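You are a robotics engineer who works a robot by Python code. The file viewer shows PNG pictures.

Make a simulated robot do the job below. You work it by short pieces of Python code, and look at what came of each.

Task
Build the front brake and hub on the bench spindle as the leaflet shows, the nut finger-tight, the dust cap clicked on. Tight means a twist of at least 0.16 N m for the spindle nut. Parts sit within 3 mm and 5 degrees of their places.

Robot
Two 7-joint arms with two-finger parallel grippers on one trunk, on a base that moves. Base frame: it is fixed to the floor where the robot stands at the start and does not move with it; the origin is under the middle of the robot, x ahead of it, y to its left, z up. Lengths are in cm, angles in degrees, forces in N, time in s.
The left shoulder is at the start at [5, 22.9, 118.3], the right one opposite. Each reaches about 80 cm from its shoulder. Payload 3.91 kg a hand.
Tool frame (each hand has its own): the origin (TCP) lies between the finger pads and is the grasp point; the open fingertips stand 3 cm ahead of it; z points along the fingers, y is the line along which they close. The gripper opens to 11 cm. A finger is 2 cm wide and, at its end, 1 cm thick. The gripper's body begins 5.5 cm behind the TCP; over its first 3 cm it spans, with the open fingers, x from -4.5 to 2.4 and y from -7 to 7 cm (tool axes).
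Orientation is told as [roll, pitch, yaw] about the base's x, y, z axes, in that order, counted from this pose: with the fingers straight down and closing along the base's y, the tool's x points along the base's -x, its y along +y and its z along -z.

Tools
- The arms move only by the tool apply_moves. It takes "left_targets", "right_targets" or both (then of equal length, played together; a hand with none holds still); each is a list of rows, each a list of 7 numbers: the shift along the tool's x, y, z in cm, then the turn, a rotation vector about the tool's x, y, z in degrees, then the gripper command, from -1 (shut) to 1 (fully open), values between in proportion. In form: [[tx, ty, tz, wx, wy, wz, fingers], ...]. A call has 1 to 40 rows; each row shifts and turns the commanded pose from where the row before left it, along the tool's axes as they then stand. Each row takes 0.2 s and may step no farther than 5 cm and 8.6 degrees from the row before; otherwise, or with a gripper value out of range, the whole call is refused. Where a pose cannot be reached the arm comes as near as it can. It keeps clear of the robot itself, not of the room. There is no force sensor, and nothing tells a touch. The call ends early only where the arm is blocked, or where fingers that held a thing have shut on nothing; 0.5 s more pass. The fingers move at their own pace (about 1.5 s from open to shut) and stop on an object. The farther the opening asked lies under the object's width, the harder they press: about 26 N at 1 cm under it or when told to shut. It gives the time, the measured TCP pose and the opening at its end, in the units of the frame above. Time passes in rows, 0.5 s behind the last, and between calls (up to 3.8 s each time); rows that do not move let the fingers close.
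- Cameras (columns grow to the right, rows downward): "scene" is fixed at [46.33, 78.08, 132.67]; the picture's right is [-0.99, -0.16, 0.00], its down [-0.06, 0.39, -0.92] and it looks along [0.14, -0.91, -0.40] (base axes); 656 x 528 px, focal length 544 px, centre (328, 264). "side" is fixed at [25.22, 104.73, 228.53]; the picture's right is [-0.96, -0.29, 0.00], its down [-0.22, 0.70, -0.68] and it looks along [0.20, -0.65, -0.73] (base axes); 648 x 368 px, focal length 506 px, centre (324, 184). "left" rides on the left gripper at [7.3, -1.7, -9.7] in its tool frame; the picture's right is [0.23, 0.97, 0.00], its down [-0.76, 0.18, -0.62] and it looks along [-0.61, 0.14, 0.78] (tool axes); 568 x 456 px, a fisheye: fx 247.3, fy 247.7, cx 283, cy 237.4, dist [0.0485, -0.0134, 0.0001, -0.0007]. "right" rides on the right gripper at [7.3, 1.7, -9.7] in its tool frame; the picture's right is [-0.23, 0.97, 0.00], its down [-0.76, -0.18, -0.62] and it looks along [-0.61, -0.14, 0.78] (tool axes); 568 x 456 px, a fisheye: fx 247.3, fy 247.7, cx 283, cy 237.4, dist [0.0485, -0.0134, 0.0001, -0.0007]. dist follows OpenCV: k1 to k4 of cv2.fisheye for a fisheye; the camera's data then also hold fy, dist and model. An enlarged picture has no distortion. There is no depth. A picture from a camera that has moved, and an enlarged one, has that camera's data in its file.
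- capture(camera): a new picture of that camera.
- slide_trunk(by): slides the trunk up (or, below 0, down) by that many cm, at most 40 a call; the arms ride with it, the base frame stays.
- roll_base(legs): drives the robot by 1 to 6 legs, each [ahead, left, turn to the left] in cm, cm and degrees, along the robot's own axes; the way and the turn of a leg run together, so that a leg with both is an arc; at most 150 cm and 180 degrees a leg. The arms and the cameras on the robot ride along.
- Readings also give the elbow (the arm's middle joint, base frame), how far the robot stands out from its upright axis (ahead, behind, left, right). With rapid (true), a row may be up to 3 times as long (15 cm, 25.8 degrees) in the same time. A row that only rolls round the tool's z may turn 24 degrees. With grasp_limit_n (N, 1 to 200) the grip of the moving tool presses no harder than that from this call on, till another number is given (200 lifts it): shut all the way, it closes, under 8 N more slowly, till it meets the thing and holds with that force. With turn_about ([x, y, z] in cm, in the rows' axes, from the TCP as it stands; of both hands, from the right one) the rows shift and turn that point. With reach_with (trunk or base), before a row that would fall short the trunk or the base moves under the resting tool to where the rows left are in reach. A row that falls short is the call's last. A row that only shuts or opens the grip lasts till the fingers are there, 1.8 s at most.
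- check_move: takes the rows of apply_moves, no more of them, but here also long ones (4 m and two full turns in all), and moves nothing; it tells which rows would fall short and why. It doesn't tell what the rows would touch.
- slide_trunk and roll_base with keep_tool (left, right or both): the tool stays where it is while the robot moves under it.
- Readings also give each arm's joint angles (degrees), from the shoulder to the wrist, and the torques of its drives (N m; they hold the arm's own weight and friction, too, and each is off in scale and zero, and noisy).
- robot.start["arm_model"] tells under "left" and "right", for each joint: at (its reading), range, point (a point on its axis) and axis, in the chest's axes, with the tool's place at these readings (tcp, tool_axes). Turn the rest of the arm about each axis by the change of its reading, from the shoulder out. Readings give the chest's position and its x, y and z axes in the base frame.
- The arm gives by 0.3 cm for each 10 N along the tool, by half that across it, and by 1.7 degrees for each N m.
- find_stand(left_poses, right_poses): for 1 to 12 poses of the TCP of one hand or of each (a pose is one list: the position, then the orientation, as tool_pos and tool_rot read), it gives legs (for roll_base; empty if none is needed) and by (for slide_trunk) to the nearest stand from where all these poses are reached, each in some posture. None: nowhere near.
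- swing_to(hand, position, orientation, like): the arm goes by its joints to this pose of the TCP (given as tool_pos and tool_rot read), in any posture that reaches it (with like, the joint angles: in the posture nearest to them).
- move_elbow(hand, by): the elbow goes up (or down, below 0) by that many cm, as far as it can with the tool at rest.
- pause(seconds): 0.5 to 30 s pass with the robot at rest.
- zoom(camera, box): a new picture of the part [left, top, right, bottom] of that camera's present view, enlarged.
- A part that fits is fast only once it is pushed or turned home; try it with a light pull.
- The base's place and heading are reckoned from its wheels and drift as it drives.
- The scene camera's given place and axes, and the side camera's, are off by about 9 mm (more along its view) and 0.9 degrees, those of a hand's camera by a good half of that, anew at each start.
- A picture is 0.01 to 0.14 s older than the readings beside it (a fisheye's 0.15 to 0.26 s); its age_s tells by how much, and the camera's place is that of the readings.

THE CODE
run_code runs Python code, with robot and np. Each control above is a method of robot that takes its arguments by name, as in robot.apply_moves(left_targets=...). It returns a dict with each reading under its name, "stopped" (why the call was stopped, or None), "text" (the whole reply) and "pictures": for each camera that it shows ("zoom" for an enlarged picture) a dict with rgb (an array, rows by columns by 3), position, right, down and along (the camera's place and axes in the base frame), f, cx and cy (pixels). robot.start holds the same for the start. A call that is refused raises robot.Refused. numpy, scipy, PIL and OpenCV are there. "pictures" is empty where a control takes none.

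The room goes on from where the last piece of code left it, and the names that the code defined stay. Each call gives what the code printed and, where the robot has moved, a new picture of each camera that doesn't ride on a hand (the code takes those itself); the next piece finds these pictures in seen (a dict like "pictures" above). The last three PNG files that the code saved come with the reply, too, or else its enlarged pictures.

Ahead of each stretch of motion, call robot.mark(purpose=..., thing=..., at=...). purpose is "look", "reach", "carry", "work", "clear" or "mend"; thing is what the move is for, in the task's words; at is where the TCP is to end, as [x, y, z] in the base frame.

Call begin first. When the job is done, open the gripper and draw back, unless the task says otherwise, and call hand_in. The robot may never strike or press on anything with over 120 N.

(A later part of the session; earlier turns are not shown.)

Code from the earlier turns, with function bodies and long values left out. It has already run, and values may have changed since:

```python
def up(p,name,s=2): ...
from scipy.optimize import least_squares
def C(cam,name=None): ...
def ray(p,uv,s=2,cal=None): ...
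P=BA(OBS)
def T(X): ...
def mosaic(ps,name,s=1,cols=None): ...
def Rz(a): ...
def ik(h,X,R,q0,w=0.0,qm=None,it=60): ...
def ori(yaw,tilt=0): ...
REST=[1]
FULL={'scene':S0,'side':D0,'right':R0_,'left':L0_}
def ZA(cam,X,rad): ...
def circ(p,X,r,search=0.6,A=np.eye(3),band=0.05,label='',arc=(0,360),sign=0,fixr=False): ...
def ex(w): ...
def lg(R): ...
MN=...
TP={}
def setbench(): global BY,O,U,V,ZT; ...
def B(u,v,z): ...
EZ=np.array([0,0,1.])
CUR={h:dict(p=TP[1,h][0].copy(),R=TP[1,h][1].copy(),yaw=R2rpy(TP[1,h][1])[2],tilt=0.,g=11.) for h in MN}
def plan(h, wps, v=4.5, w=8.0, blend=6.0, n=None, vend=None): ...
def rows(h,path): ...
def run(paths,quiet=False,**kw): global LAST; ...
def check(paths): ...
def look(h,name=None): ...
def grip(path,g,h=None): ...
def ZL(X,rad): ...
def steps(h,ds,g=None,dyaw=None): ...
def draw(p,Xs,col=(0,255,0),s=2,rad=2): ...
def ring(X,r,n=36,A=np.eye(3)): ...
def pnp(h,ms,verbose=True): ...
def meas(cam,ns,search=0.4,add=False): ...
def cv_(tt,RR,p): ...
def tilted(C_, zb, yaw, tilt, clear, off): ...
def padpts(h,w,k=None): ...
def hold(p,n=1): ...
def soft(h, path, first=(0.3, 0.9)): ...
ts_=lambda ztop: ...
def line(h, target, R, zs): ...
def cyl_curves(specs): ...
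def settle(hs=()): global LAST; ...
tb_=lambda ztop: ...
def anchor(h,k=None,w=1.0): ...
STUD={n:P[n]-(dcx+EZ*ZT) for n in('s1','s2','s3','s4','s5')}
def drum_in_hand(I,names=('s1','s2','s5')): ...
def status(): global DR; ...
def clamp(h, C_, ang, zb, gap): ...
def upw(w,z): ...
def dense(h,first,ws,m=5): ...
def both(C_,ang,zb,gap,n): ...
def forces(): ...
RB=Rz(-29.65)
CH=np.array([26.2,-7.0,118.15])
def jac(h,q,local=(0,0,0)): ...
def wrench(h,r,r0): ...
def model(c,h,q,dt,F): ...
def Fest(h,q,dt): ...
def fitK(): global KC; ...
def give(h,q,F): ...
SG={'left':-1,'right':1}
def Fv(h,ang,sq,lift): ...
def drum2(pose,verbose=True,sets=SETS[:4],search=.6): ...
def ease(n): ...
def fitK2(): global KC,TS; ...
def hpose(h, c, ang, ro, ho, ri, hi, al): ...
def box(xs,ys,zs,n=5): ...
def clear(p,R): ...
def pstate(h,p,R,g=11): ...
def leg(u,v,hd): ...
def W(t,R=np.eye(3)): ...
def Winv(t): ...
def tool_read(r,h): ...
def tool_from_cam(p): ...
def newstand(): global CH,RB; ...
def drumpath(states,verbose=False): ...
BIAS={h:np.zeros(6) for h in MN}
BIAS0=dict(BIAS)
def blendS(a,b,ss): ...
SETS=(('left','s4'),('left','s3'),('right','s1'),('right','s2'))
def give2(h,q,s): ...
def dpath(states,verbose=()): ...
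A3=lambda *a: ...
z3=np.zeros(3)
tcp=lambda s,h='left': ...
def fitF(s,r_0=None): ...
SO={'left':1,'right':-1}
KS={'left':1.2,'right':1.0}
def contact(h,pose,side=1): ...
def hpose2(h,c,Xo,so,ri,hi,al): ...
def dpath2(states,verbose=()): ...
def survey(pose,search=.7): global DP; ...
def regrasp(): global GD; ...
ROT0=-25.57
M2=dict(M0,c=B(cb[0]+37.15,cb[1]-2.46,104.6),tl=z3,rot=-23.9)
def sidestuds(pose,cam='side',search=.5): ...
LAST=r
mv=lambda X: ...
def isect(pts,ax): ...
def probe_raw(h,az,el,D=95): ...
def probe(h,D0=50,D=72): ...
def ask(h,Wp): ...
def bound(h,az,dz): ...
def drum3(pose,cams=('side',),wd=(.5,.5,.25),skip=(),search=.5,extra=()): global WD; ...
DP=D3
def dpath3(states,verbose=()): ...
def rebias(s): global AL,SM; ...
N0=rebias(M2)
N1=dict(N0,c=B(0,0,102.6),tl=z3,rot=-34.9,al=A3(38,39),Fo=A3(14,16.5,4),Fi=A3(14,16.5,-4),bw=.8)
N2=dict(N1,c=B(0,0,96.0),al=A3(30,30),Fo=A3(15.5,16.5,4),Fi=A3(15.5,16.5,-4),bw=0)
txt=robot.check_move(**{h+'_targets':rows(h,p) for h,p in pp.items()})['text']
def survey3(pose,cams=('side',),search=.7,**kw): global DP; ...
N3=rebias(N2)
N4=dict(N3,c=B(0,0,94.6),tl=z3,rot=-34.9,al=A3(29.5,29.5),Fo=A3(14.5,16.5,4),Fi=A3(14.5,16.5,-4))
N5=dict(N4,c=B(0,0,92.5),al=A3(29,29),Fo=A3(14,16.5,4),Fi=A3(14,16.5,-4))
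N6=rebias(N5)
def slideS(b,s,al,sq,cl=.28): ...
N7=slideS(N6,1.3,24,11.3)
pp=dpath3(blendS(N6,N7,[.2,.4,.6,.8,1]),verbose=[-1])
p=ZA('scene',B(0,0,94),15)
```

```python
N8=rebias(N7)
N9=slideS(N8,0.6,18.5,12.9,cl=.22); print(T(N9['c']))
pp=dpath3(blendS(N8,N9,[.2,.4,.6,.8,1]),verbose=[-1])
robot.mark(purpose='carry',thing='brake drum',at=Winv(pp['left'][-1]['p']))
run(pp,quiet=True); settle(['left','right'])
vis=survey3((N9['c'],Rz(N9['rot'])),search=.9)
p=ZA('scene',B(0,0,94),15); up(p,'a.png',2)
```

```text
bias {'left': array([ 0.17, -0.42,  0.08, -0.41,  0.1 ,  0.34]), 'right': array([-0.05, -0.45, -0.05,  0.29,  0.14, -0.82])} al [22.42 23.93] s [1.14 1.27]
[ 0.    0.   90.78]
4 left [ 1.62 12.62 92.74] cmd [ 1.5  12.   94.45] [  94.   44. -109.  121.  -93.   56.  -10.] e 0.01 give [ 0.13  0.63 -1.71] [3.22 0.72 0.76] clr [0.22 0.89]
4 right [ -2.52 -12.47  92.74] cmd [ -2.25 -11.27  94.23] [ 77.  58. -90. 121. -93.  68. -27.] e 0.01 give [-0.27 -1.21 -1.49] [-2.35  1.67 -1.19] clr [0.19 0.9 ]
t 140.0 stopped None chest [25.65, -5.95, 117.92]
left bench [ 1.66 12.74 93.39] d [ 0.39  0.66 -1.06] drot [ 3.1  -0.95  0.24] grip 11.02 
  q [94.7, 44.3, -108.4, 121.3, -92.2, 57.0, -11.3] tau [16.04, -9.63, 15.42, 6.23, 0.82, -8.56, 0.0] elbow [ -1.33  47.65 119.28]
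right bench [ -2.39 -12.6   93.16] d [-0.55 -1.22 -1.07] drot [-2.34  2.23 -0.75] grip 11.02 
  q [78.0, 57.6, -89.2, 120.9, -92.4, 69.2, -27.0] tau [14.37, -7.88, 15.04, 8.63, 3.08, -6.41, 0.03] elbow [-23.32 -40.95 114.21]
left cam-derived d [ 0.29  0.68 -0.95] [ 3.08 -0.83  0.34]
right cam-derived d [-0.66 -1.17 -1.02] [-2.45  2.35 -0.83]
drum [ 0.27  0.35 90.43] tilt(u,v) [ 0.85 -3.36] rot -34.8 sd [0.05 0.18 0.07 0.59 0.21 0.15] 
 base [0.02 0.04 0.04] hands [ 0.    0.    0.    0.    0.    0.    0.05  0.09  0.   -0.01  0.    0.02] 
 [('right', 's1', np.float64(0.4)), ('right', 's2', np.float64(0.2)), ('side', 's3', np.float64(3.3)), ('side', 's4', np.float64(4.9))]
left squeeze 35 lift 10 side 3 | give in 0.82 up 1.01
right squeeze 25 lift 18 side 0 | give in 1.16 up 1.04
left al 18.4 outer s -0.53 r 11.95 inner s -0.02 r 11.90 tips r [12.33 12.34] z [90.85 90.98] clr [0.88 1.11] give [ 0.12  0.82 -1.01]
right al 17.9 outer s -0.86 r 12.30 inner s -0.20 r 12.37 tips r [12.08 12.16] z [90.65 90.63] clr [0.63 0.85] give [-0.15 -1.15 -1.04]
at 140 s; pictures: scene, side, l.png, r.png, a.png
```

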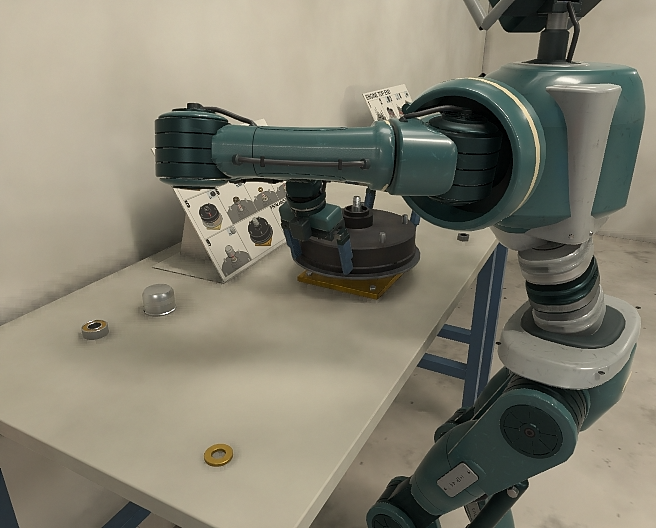

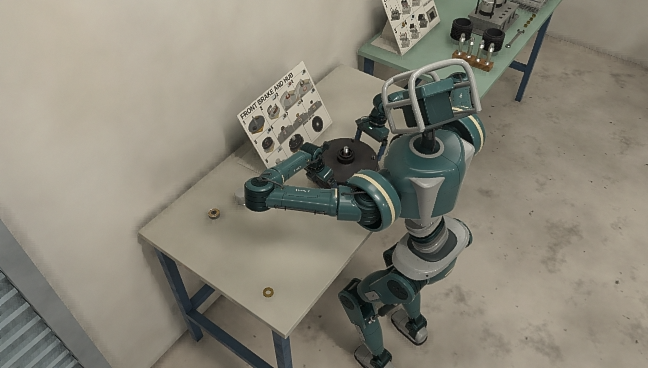

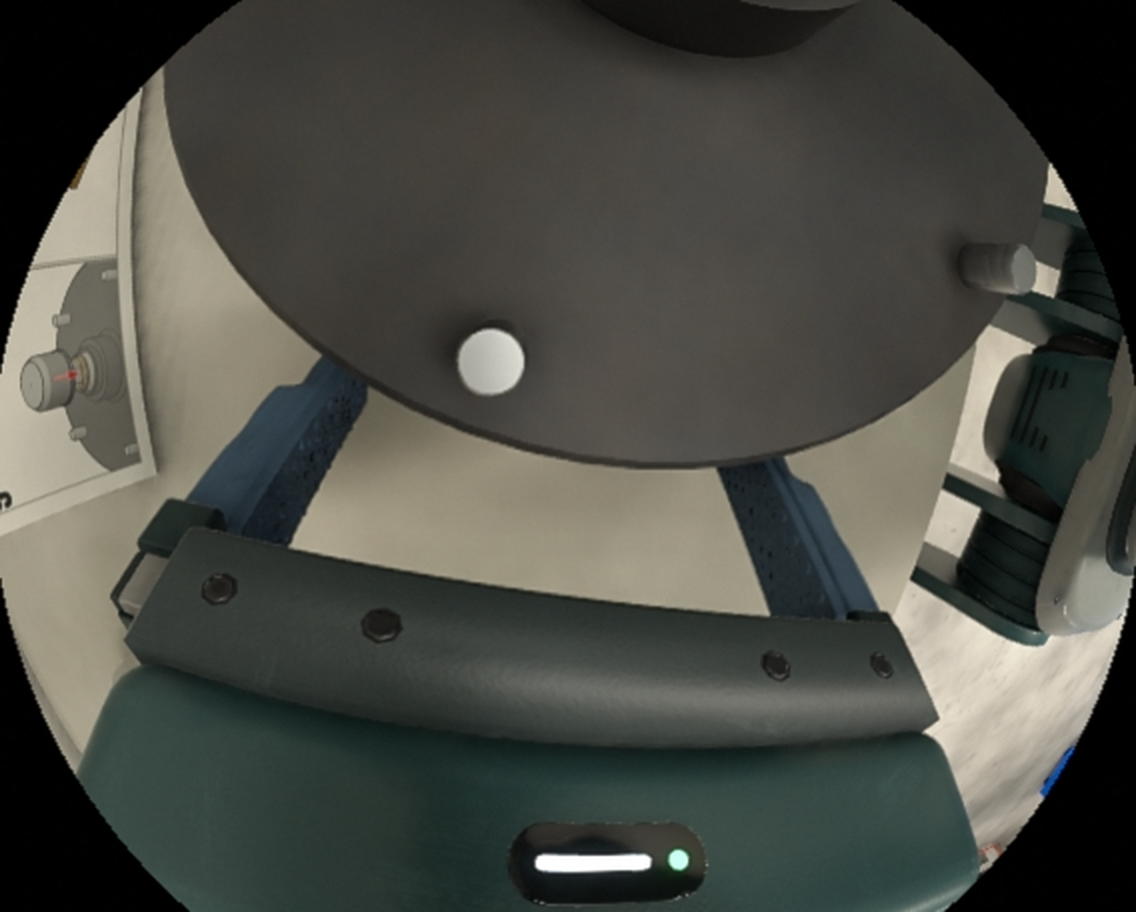

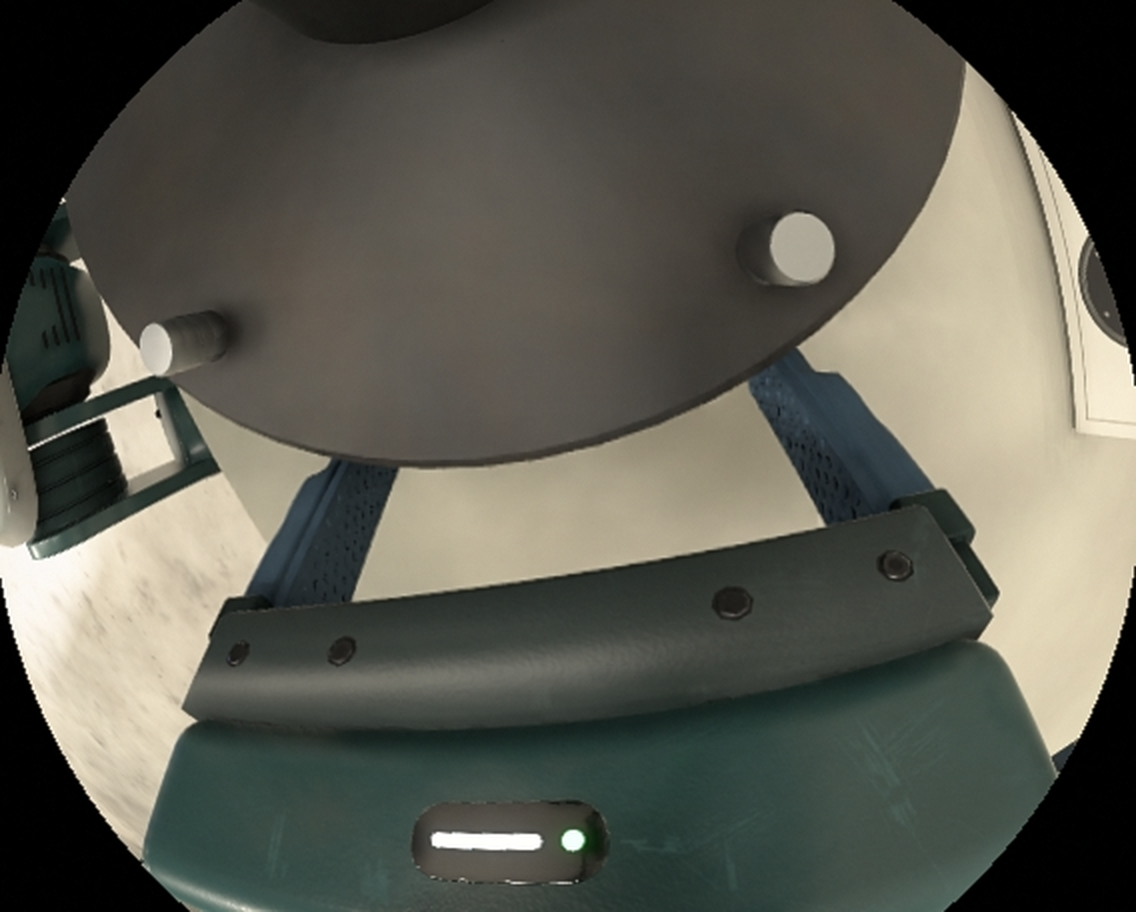

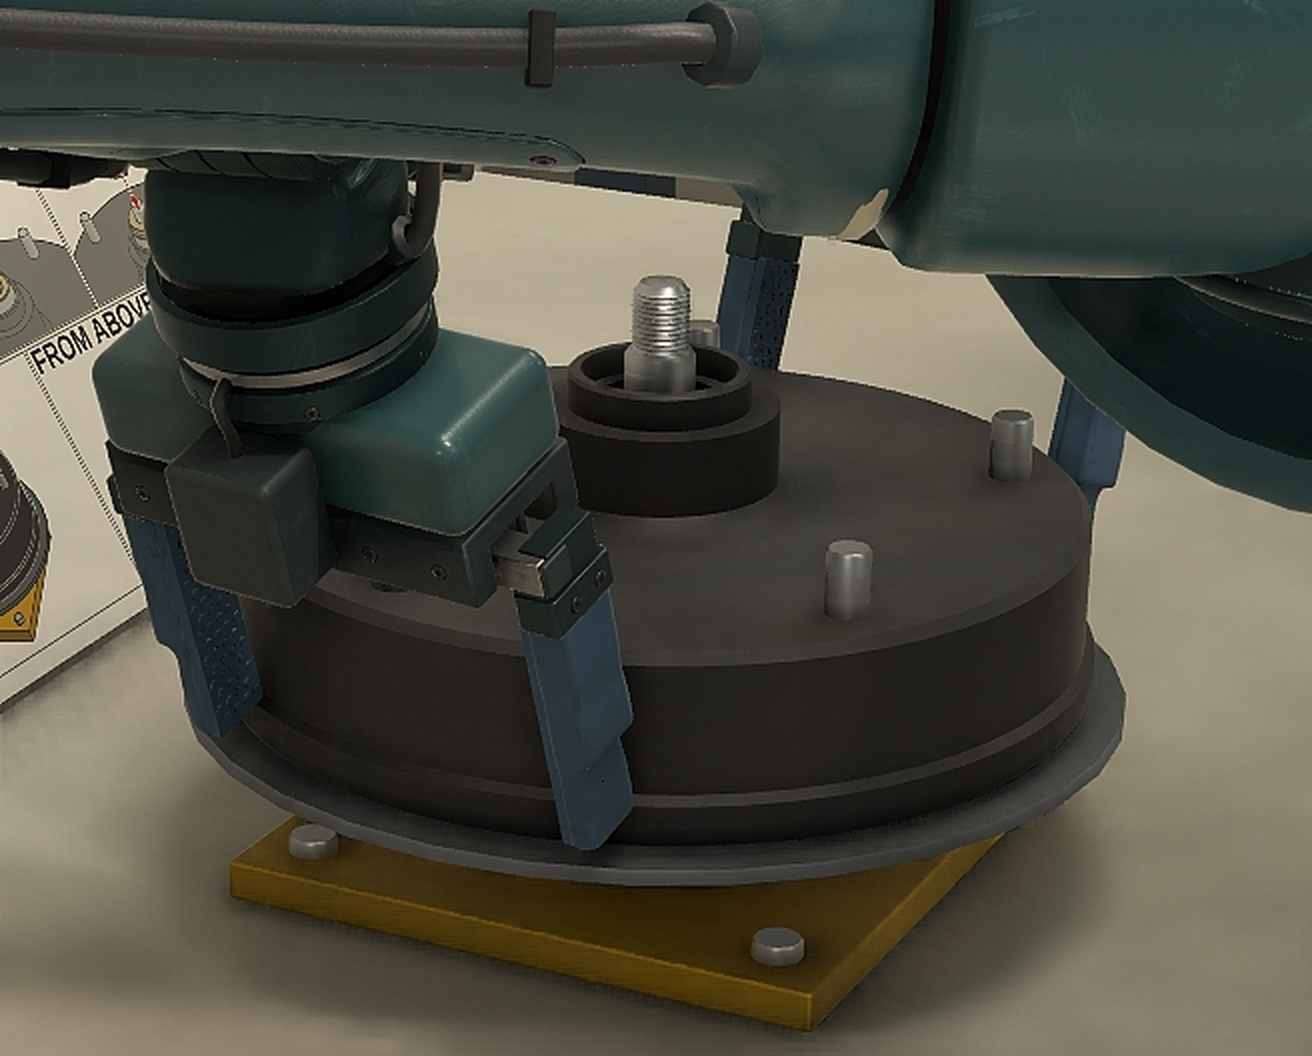

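```python
DP,vis=drum2((B(0,0,89.7),Rz(-34.8)),sets=SETS,search=.6)
DP,dw,vis=drum3(DP,('side',),wd=(.05,.05,.05)); mosaic(vis,'v.png',cols=5)
FULL['scene']=C('scene')
q=ZA('scene',B(0,0,98.5),4.5); td,Rd=DP
for r_,hh in ((2.6,8.9),(2.2,8.9),(3.4,7.83),(3.4,5.68)): draw(q,ring(td+Rd@[0,0,hh],r_,48,Rd),s=2,rad=1)
draw(q,ring(P['top'],.6,24),(255,0,0),s=2,rad=1); up(q['_v'],'a.png',1)
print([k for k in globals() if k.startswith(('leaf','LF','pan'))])
import glob; print(glob.glob('*.png'))
```

```text
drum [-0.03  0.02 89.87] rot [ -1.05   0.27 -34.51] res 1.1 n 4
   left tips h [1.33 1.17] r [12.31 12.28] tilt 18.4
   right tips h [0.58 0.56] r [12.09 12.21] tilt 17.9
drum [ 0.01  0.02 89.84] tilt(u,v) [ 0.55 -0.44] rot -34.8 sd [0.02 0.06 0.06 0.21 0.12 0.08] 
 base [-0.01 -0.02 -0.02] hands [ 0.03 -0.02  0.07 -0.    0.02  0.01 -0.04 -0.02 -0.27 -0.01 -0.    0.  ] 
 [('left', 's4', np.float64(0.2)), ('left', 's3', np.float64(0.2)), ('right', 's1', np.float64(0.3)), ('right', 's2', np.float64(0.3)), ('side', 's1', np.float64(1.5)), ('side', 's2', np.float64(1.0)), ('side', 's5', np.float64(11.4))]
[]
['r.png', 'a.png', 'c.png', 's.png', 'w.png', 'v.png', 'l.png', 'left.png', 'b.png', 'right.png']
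at 140 s; pictures: v.png, a.png
```

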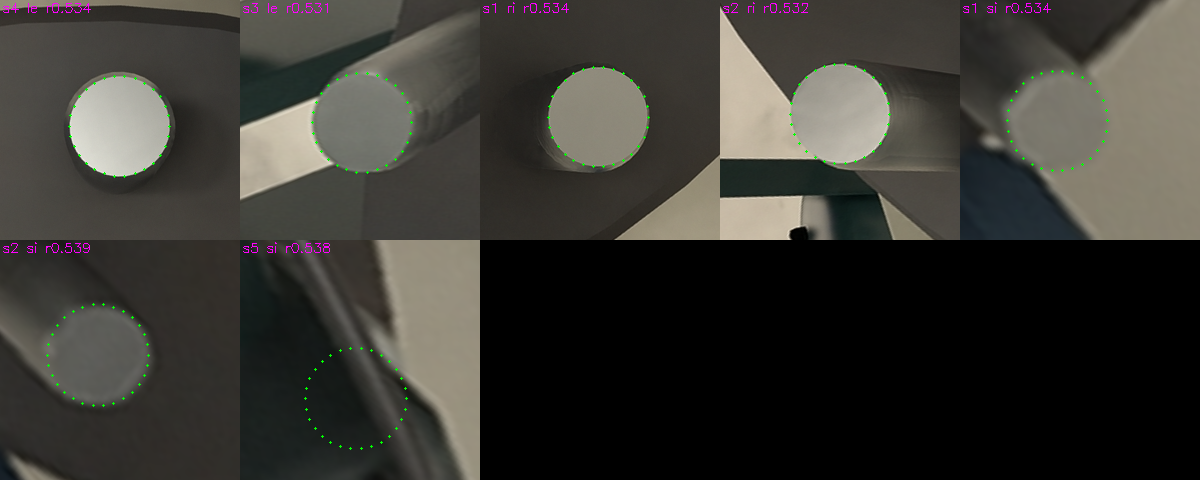

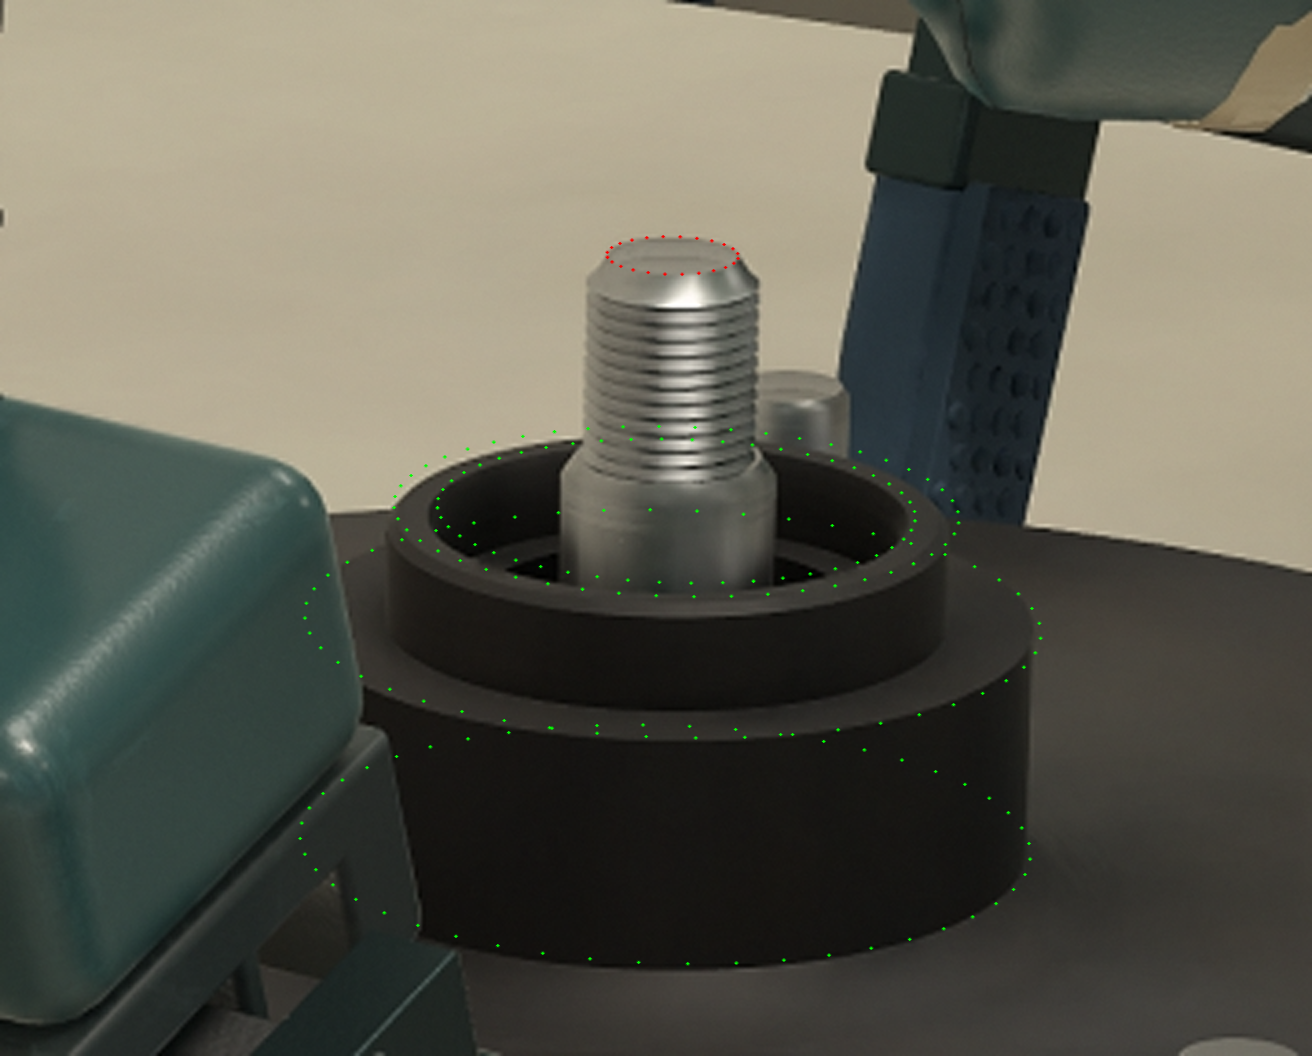

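```python
print({h:(CUR[h]['yaw']-BY,CUR[h]['tilt']) for h in MN})
# free-air commands: where the unloaded arms will stand
outd={h:-SG[h]*(Rz(BY+80)@[1,0,0]) for h in MN}
robot.mark(purpose='work',thing='brake drum (press home)',at=Winv(TP[REST[0],'left'][0]))
run({h:steps(h,[-.55*EZ,-.55*EZ,-.45*EZ]) for h in MN},quiet=True)
look('left'); look('right'); forces()
DPp,vis=drum2((B(0,0,89.8),Rz(-34.8)),sets=SETS,search=.5)
pb=P['bout']; pn=P['nut']
cl,cr=CUR['left'],CUR['right']
hovL=np.r_[pb[:2],93.5]; hovR=np.r_[pn[:2],94.5]
save={h:dict(CUR[h]) for h in MN}
first={h:steps(h,[.7*outd[h]+.3*EZ,1.3*outd[h]+.6*EZ]) for h in MN}
for h in MN: CUR[h]=dict(first[h][-1])
pL=plan('left',[(B(6,22,98),BY+80,10,9),(B(22,38,97.5),BY+75,0,7.5),(hovL,BY+75,0,7)],v=4.2)
pR=plan('right',[(B(-7,-21,98),BY-92,8,9),(hovR,BY-82.5,0,6)],v=4.2,n=len(pL))
CUR.update(save)
pp={'left':first['left']+pL,'right':first['right']+pR}
check(pp)
for h in MN: print(h,[tuple(T(c['p']).round(1).tolist()) for c in pp[h]])
```

```text
{'left': (np.float64(82.42117667505951), np.float64(21.59725051469702)), 'right': (np.float64(-100.68063582770651), np.float64(21.131578218906334))}
left cam-derived d [0.39 0.74 0.31] [ 1.39 -0.82  0.16]
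right cam-derived d [-0.66 -1.07  0.37] [-1.55  1.18 -0.88]
left squeeze 39 lift -19 side 4 | give in 0.80 up -0.33
right squeeze 32 lift -11 side -0 | give in 1.38 up -0.44
drum [-0.07 -0.08 89.64] rot [ -0.9   -0.19 -34.85] res 0.4 n 4
   left tips h [1.38 1.17] r [12.35 12.29] tilt 19.9
   right tips h [0.82 0.82] r [12.16 12.22] tilt 19.2
14 every row is in reach
left [(1.6, 12.7, 93.2), (1.8, 14.0, 93.8), (2.4, 15.0, 94.4), (3.6, 17.4, 95.6), (5.6, 20.7, 97.1), (8.1, 23.9, 97.8), (10.9, 26.9, 97.8), (13.8, 29.8, 97.8), (16.7, 32.7, 97.7), (19.7, 35.6, 97.5), (22.7, 38.4, 96.8), (25.6, 40.8, 95.3), (27.8, 42.5, 94.1), (28.7, 43.2, 93.5)]
right [(-2.4, -12.0, 93.0), (-2.6, -13.2, 93.6), (-2.9, -13.8, 93.9), (-3.6, -15.1, 94.6), (-4.6, -16.8, 95.6), (-5.7, -18.6, 96.5), (-6.9, -20.5, 97.0), (-8.2, -22.3, 97.1), (-9.5, -24.1, 96.8), (-10.8, -25.9, 96.3), (-12.2, -27.6, 95.7), (-13.5, -29.3, 95.1), (-14.5, -30.6, 94.7), (-14.9, -31.1, 94.5)]
at 141 s; pictures: scene, side, 836_zoom.png, 837_zoom.png, 838_zoom.png
```

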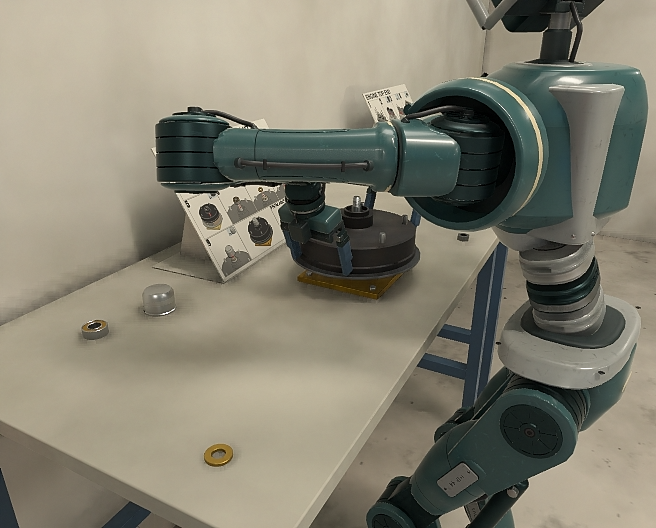

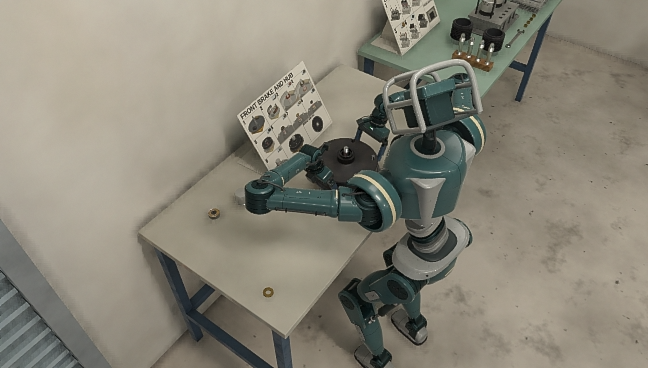

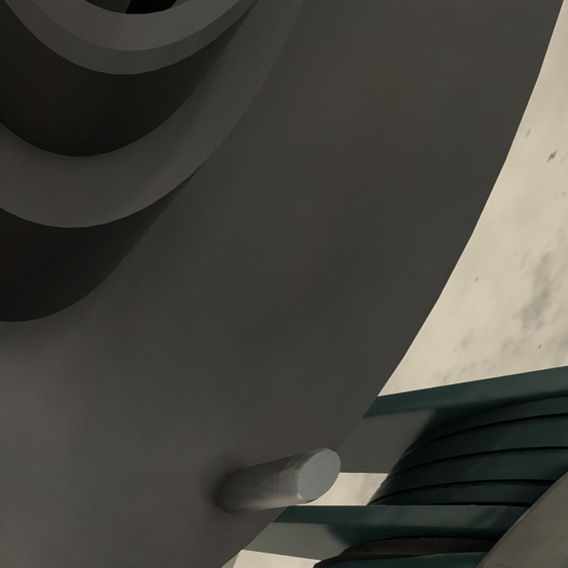

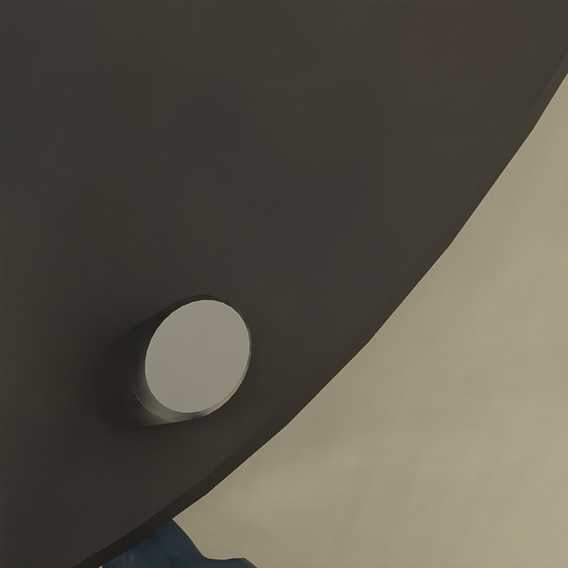

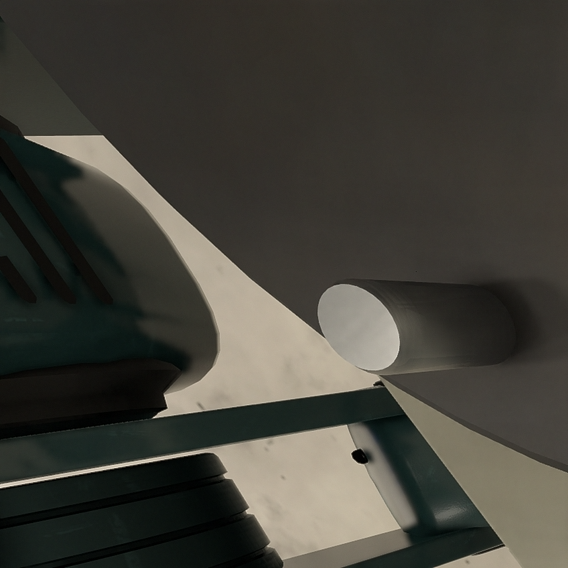

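```python
robot.mark(purpose='reach',thing='outer bearing (left hand), spindle nut (right hand)',at=Winv(hovL))
run(pp,quiet=True); settle(['left','right'])
look('left','l.png'); look('right','r.png')
FULL['scene']=C('scene'); FULL['side']=C('side')
def drumfix(pose,cams=('side','scene'),search=.5):
    td,Rd=pose; obs=[]
    for c in cams:
        FULL[c]=C(c)
        for n in STUD:
            X=td+Rd@STUD[n]; m=circ(ZA(c,X,2.2),X,.532,search=search,A=Rd,label=n)
            if abs(m['r']-.534)<.02: obs.append((STUD[n],m,c,n))
    def res(x):
        return np.concatenate([np.cross(td+x[:3]+ex(x[3:])@Rd@l-ray(m['p'],m['uv'])[0],ray(m['p'],m['uv'])[1])/.015 for l,m,c,n in obs])
    s=least_squares(res,np.zeros(6),loss='cauchy',f_scale=1.5); td,Rd=td+s.x[:3],ex(s.x[3:])@Rd
    print('drum',T(td),'tilt(u,v)',(Rz(-BY)@np.degrees(np.cross(EZ,Rd[:,2])))[:2],'rot %.1f'%lg(Rd)[2],[(c,n,round(float(np.linalg.norm(s.fun[3*i:3*i+3])),1)) for i,(l,m,c,n) in enumerate(obs)])
    return (td,Rd),[o[1]['vis'] for o in obs]
DS,vis=drumfix((B(0,0,89.75),Rz(-34.8)))
mb=meas('left','bout cap',.6); mn=meas('right','nut',.6)
mosaic(vis+[m['vis'] for m in mb+mn],'v.png',cols=5)
```

```text
t 145.6 stopped None chest [25.41, -5.89, 117.95]
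left bench [28.77 42.87 93.39] d [-0.04 -0.34 -0.11] drot [ 0.    0.   -0.05] grip 6.9 
  q [90.8, 41.8, -107.8, 43.3, -76.9, 78.7, -94.6] tau [16.13, -0.64, 4.05, -1.57, -0.03, -0.01, 0.02] elbow [ -0.38  46.55 117.35]
right bench [-15.2  -31.33  94.47] d [-0.36 -0.12 -0.03] drot [-0.14 -0.18 -0.25] grip 6.12 
  q [79.3, 94.5, -90.5, 132.7, -97.1, 81.2, -68.9] tau [3.51, 2.7, 5.73, 1.88, -0.06, -0.17, -0.02] elbow [-42.37 -43.75 117.98]
left cam-derived d [ 0.09 -0.2  -0.14] [ 0.05 -0.01 -0.06]
right cam-derived d [-0.25 -0.13 -0.18] [-0.06 -0.13 -0.29]
drum [-0.   -0.07 89.69] tilt(u,v) [0.09 0.02] rot -34.9 [('side', 's1', 0.5), ('side', 's2', 0.8), ('side', 's3', 0.7), ('side', 's4', 1.0), ('side', 's5', 0.5), ('scene', 's1', 0.3), ('scene', 's2', 1.0), ('scene', 's3', 1.2), ('scene', 's4', 0.5), ('scene', 's5', 1.1)]
left bout [-0.05  0.1   0.  ] 1.045
left cap [-0.05  0.11  0.  ] 2.395
right nut [-0.02  0.06  0.  ] 0.834
at 146 s; pictures: scene, side, l.png, r.png, v.png
```

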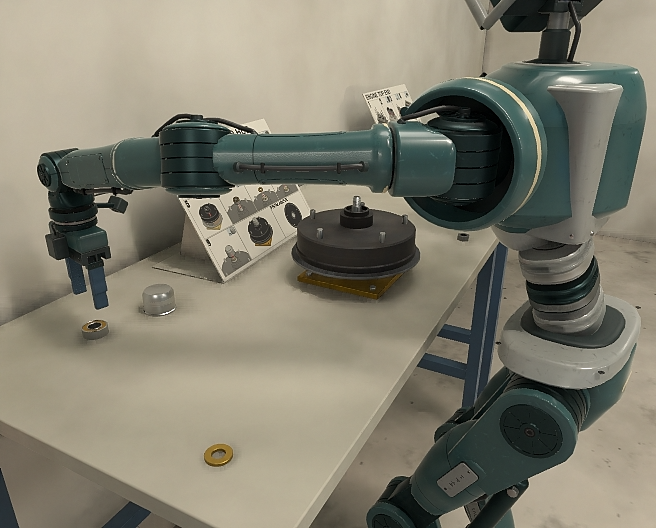

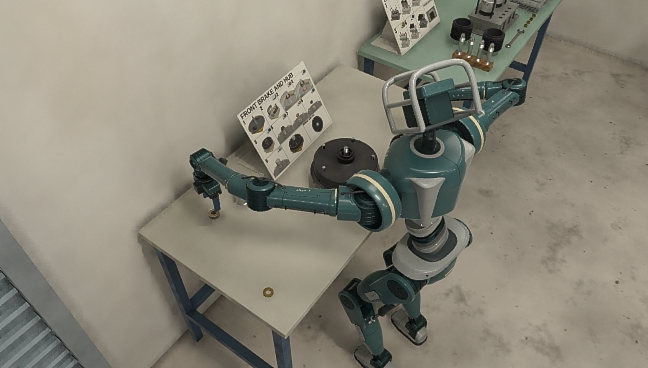

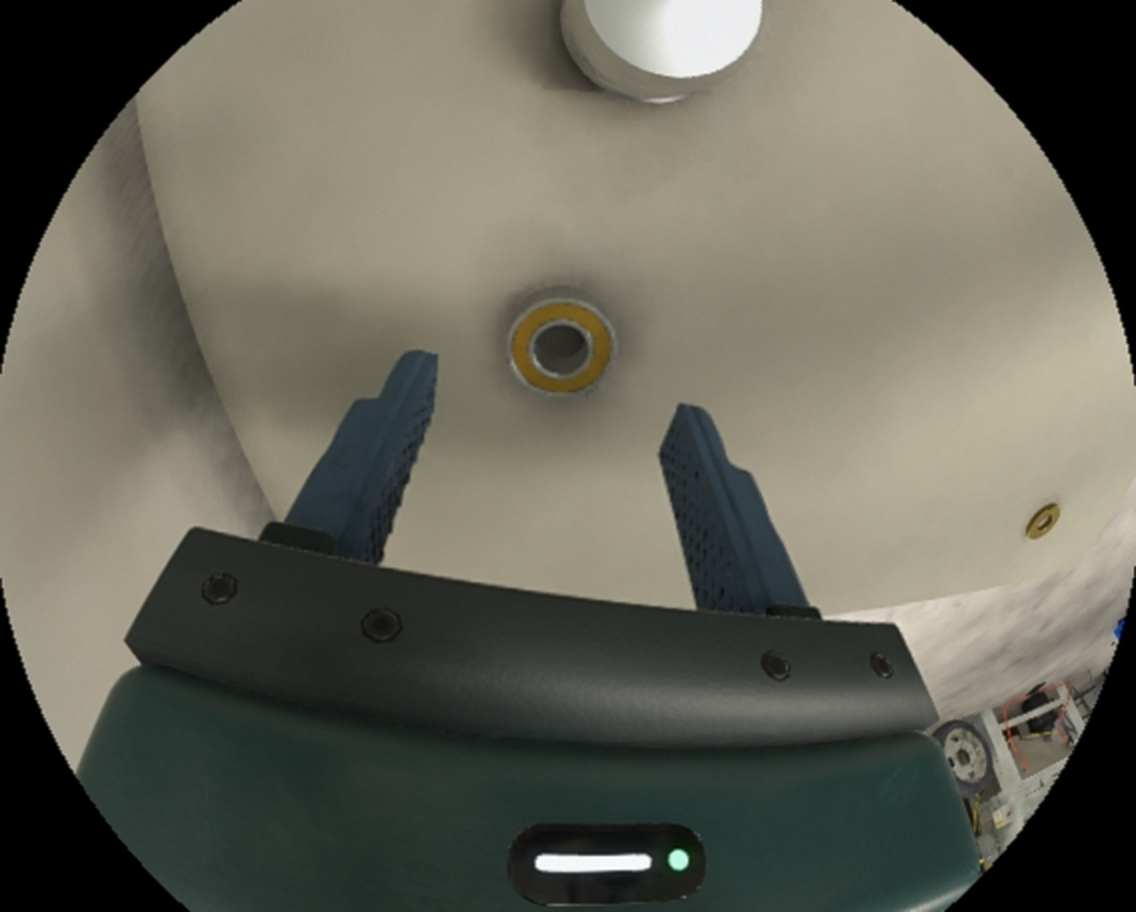

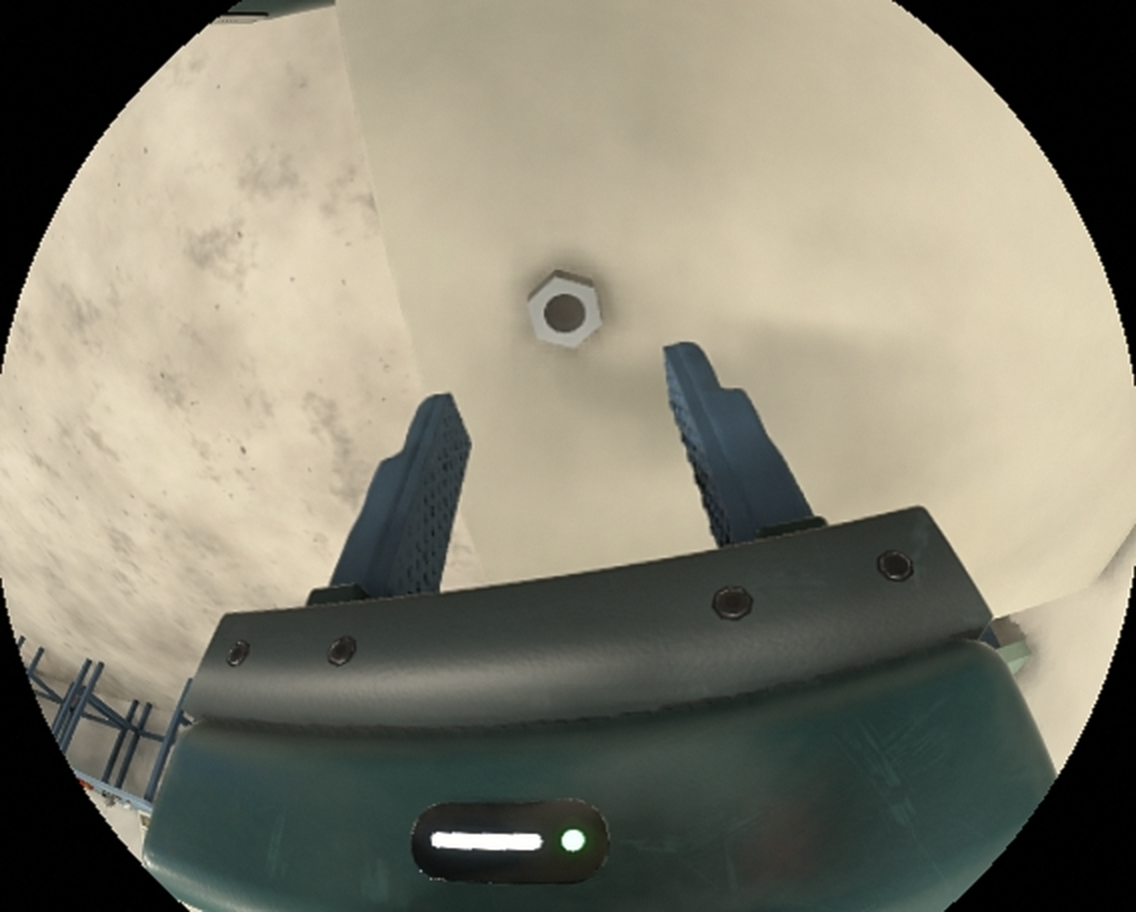

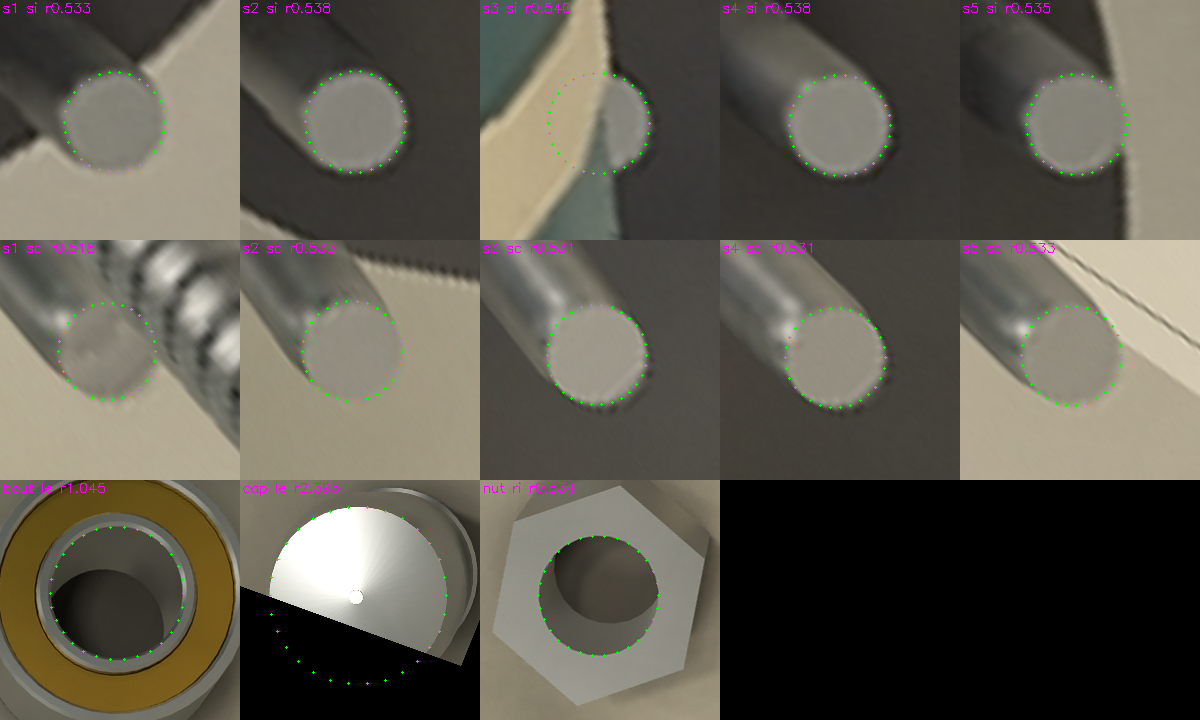

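```python
for n in STUD: P[n]=DS[0]+DS[1]@STUD[n]
pnp('left',meas('left','bout cap washer',.5)); anchor('left',w=.8)
pnp('right',meas('right','nut',.5)); anchor('right',w=.8)
R=ori(BY+75,0); tg=np.r_[P['bout'][:2],P['bout'][2]-.72+3]
robot.mark(purpose='reach',thing='outer bearing',at=Winv(tg))
pa=line('left',tg,R,[4.2,2.4,.9,.2,0])
for c,g in zip(pa,[6.8,6.4,6,5.6,5.6]): c['g']=g
run({'left':grip(hold(pa),3.0)}); look('left','l.png')
t,Rt=TP[REST[0],'left']; mb=meas('left','bout cap',.5); pnp('left',mb); t,Rt=TP[REST[0],'left']; print('bearing top in tool',Rt.T@(P['bout']-t))
FULL['scene']=C('scene'); q=ZA('scene',P['bout'],4); draw(q,padpts('left',LAST['left_grip_width']),s=1,rad=1); mosaic([q['_v'],ZA('left',P['bout'],3.5)],'a.png')
```

```text
left bout [-0.05  0.1   0.  ] 1.046
left cap [-0.05  0.11  0.  ] 2.394
left washer [-0.14  0.1   0.  ] 1.77
pnp [ 0.05 -0.11  0.   -0.03 -0.03 -0.05] res [ 0.54  0.2  -0.59 -0.69 -0.95  0.5 ] | true-cmd [ 0.07 -0.38 -0.12] [ 0.   -0.04 -0.11]
right nut [-0.02  0.06  0.  ] 0.834
pnp [ 0.02 -0.05  0.01 -0.01 -0.   -0.  ] res [0.11 0.1 ] | true-cmd [-0.28 -0.18 -0.09] [-0.1  -0.16 -0.27]
t 147.6 stopped None chest [25.41, -5.89, 117.95]
left bench [28.7  43.07 88.  ] d [-0.04 -0.13  0.04] drot [ 0.06  0.08 -0.15] grip 4.03 
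  q [84.3, 39.3, -107.0, 38.4, -76.3, 74.0, -97.0] tau [16.26, 0.4, 3.56, -1.95, 0.0, -0.02, 0.05] elbow [ -0.07  45.45 114.83]
left cam-derived d [ 0.01 -0.21  0.19] [ 0.11  0.25 -0.11]
left bout [0.12 0.   0.  ] 1.049
left cap [-0.06  0.08  0.  ] 2.404
pnp [-0.1  -0.01 -0.    0.01  0.01  0.06] res [ 1.46  0.25 -5.86 -0.71] | true-cmd [-0.12 -0.19  0.11] [ 0.1   0.18 -0.07]
bearing top in tool [-0.22 -0.01  2.39]
at 148 s; pictures: scene, side, l.png, a.png
```

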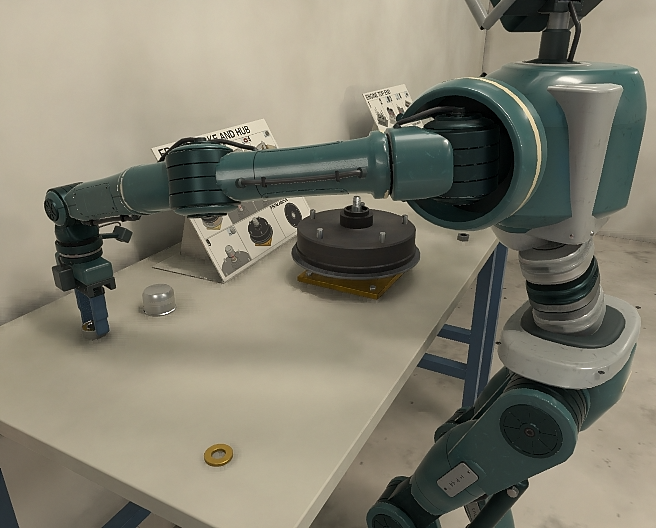

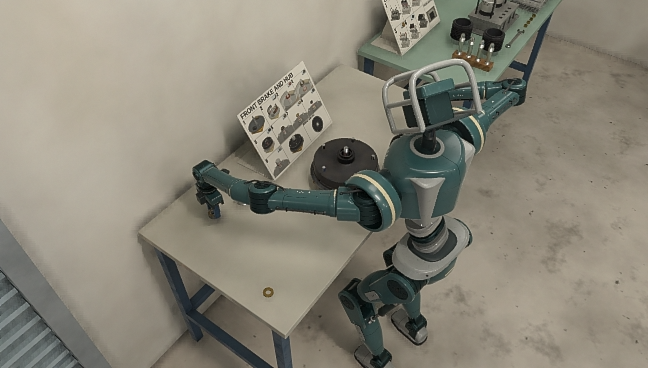

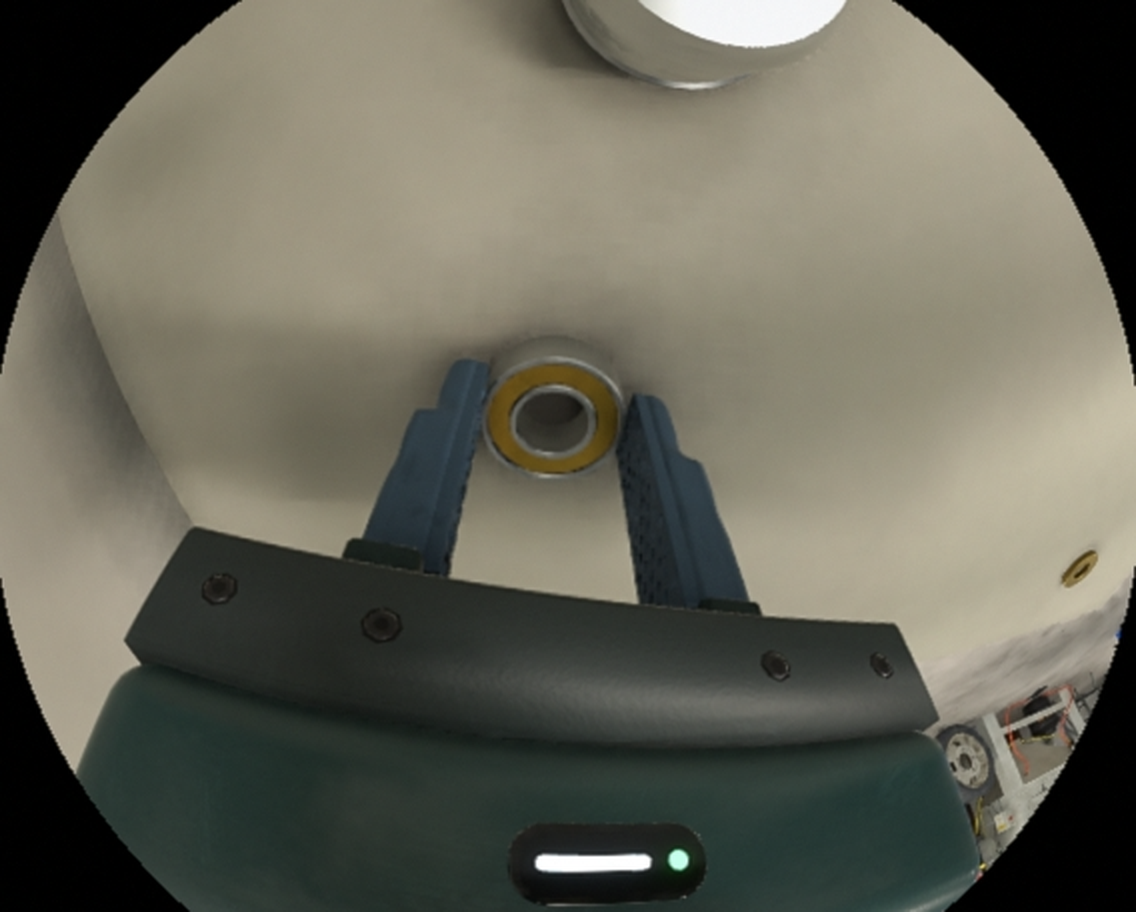

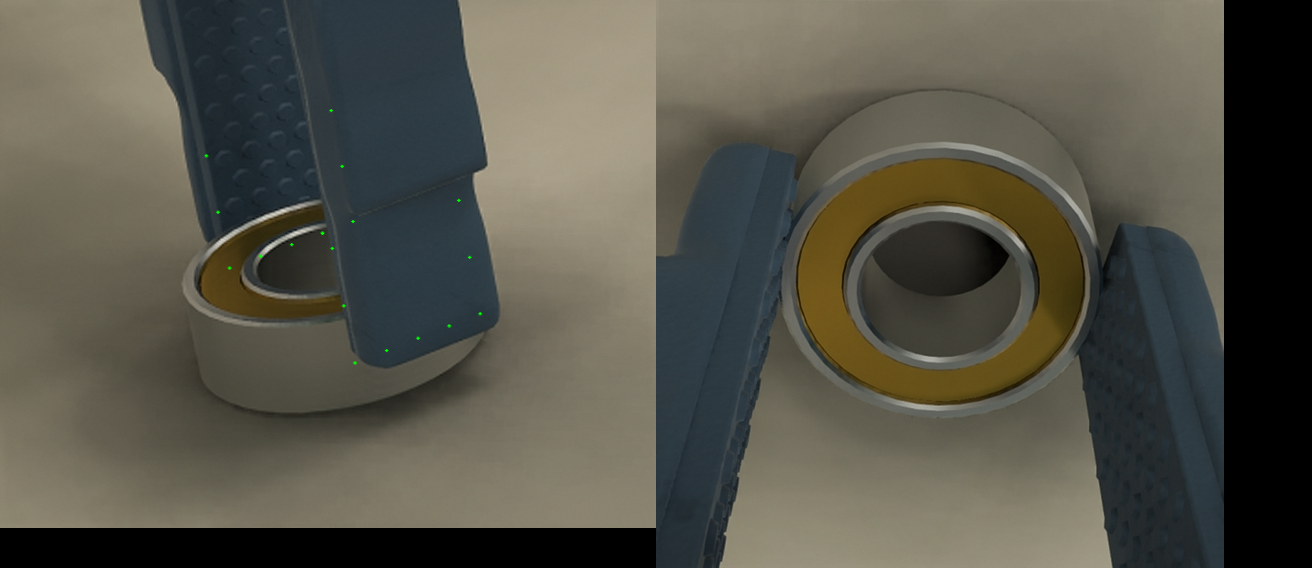

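```python
BT=Rt.T@(P['bout']-t)
anchor('left',w=.5)
c=CUR['left']; R=ori(BY+75,0); hov=B(0,0,104.0)-R@BT
robot.mark(purpose='carry',thing='outer bearing',at=Winv(hov))
pa=soft('left',plan('left',[(c['p']+[0,0,8]+(hov-c['p'])*[.03,.03,0],BY+75,0),(B(5,8,108.5),BY+75,0),(hov,BY+75,0)],v=4.2))
check({'left':pa}); run({'left':pa},quiet=True); settle(['left']); look('left','l.png')
ms=meas('left','s1 s2 s3 s4 s5',.6); pnp('left',ms); t,Rt=TP[REST[0],'left']
def inhand(h,loc,r,search=.4,label=''):
    t,Rt=TP[REST[0],h]; X=t+Rt@loc; m=circ(ZA(h,X,r+1.5),X,r,search=search,label=label); return m
m=inhand('left',BT,1.04); print('bearing',T(m['X']),m['r'],Rt.T@(m['X']-t))
mosaic([x['vis'] for x in ms+[m]],'v.png')
FULL['scene']=C('scene'); FULL['side']=C('side'); qs=[ZA(cn,B(0,0,102.5),4.5) for cn in('scene','side')]+[ZA('left',m['X'],3.5)]
for q in qs: draw(q,np.r_[ring(m['X'],2.1),ring(m['X']-1.5*EZ,2.1)],s=1,rad=1)
mosaic([q['_v'] for q in qs],'a.png')
```

```text
18 every row is in reach
t 152.3 stopped None chest [25.44, -5.86, 118.07]
left bench [  0.01  -0.34 106.28] d [ 0.03 -0.14 -0.11] drot [ 0.11  0.17 -0.15] grip 4.02 
  q [110.8, 9.1, -98.9, 97.3, -69.9, 82.3, -9.6] tau [13.87, 2.03, 6.25, -2.57, -0.02, -0.01, 0.02] elbow [  0.97  29.62 128.23]
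left cam-derived d [ 0.08  0.   -0.18] [ 0.02  0.28 -0.09]
left s1 [-0.05  0.03  0.  ] 0.531
left s2 [-0.05  0.    0.  ] 0.53
left s3 [-0.07 -0.02  0.  ] 0.532
left s4 [-0.11 -0.02  0.  ] 0.534
left s5 [-0.09  0.03  0.  ] 0.532
pnp [ 0.06 -0.02  0.04  0.01 -0.02 -0.06] res [ 0.67 -0.1  -0.11  0.05 -0.05 -0.07 -0.44  0.54 -0.26 -0.24] | true-cmd [ 0.11 -0.1  -0.11] [ 0.08  0.21 -0.18]
bearing [  0.13  -0.06 103.89] 1.042026349964006 [-0.22 -0.01  2.39]
at 152 s; pictures: scene, side, l.png, v.png, a.png
```

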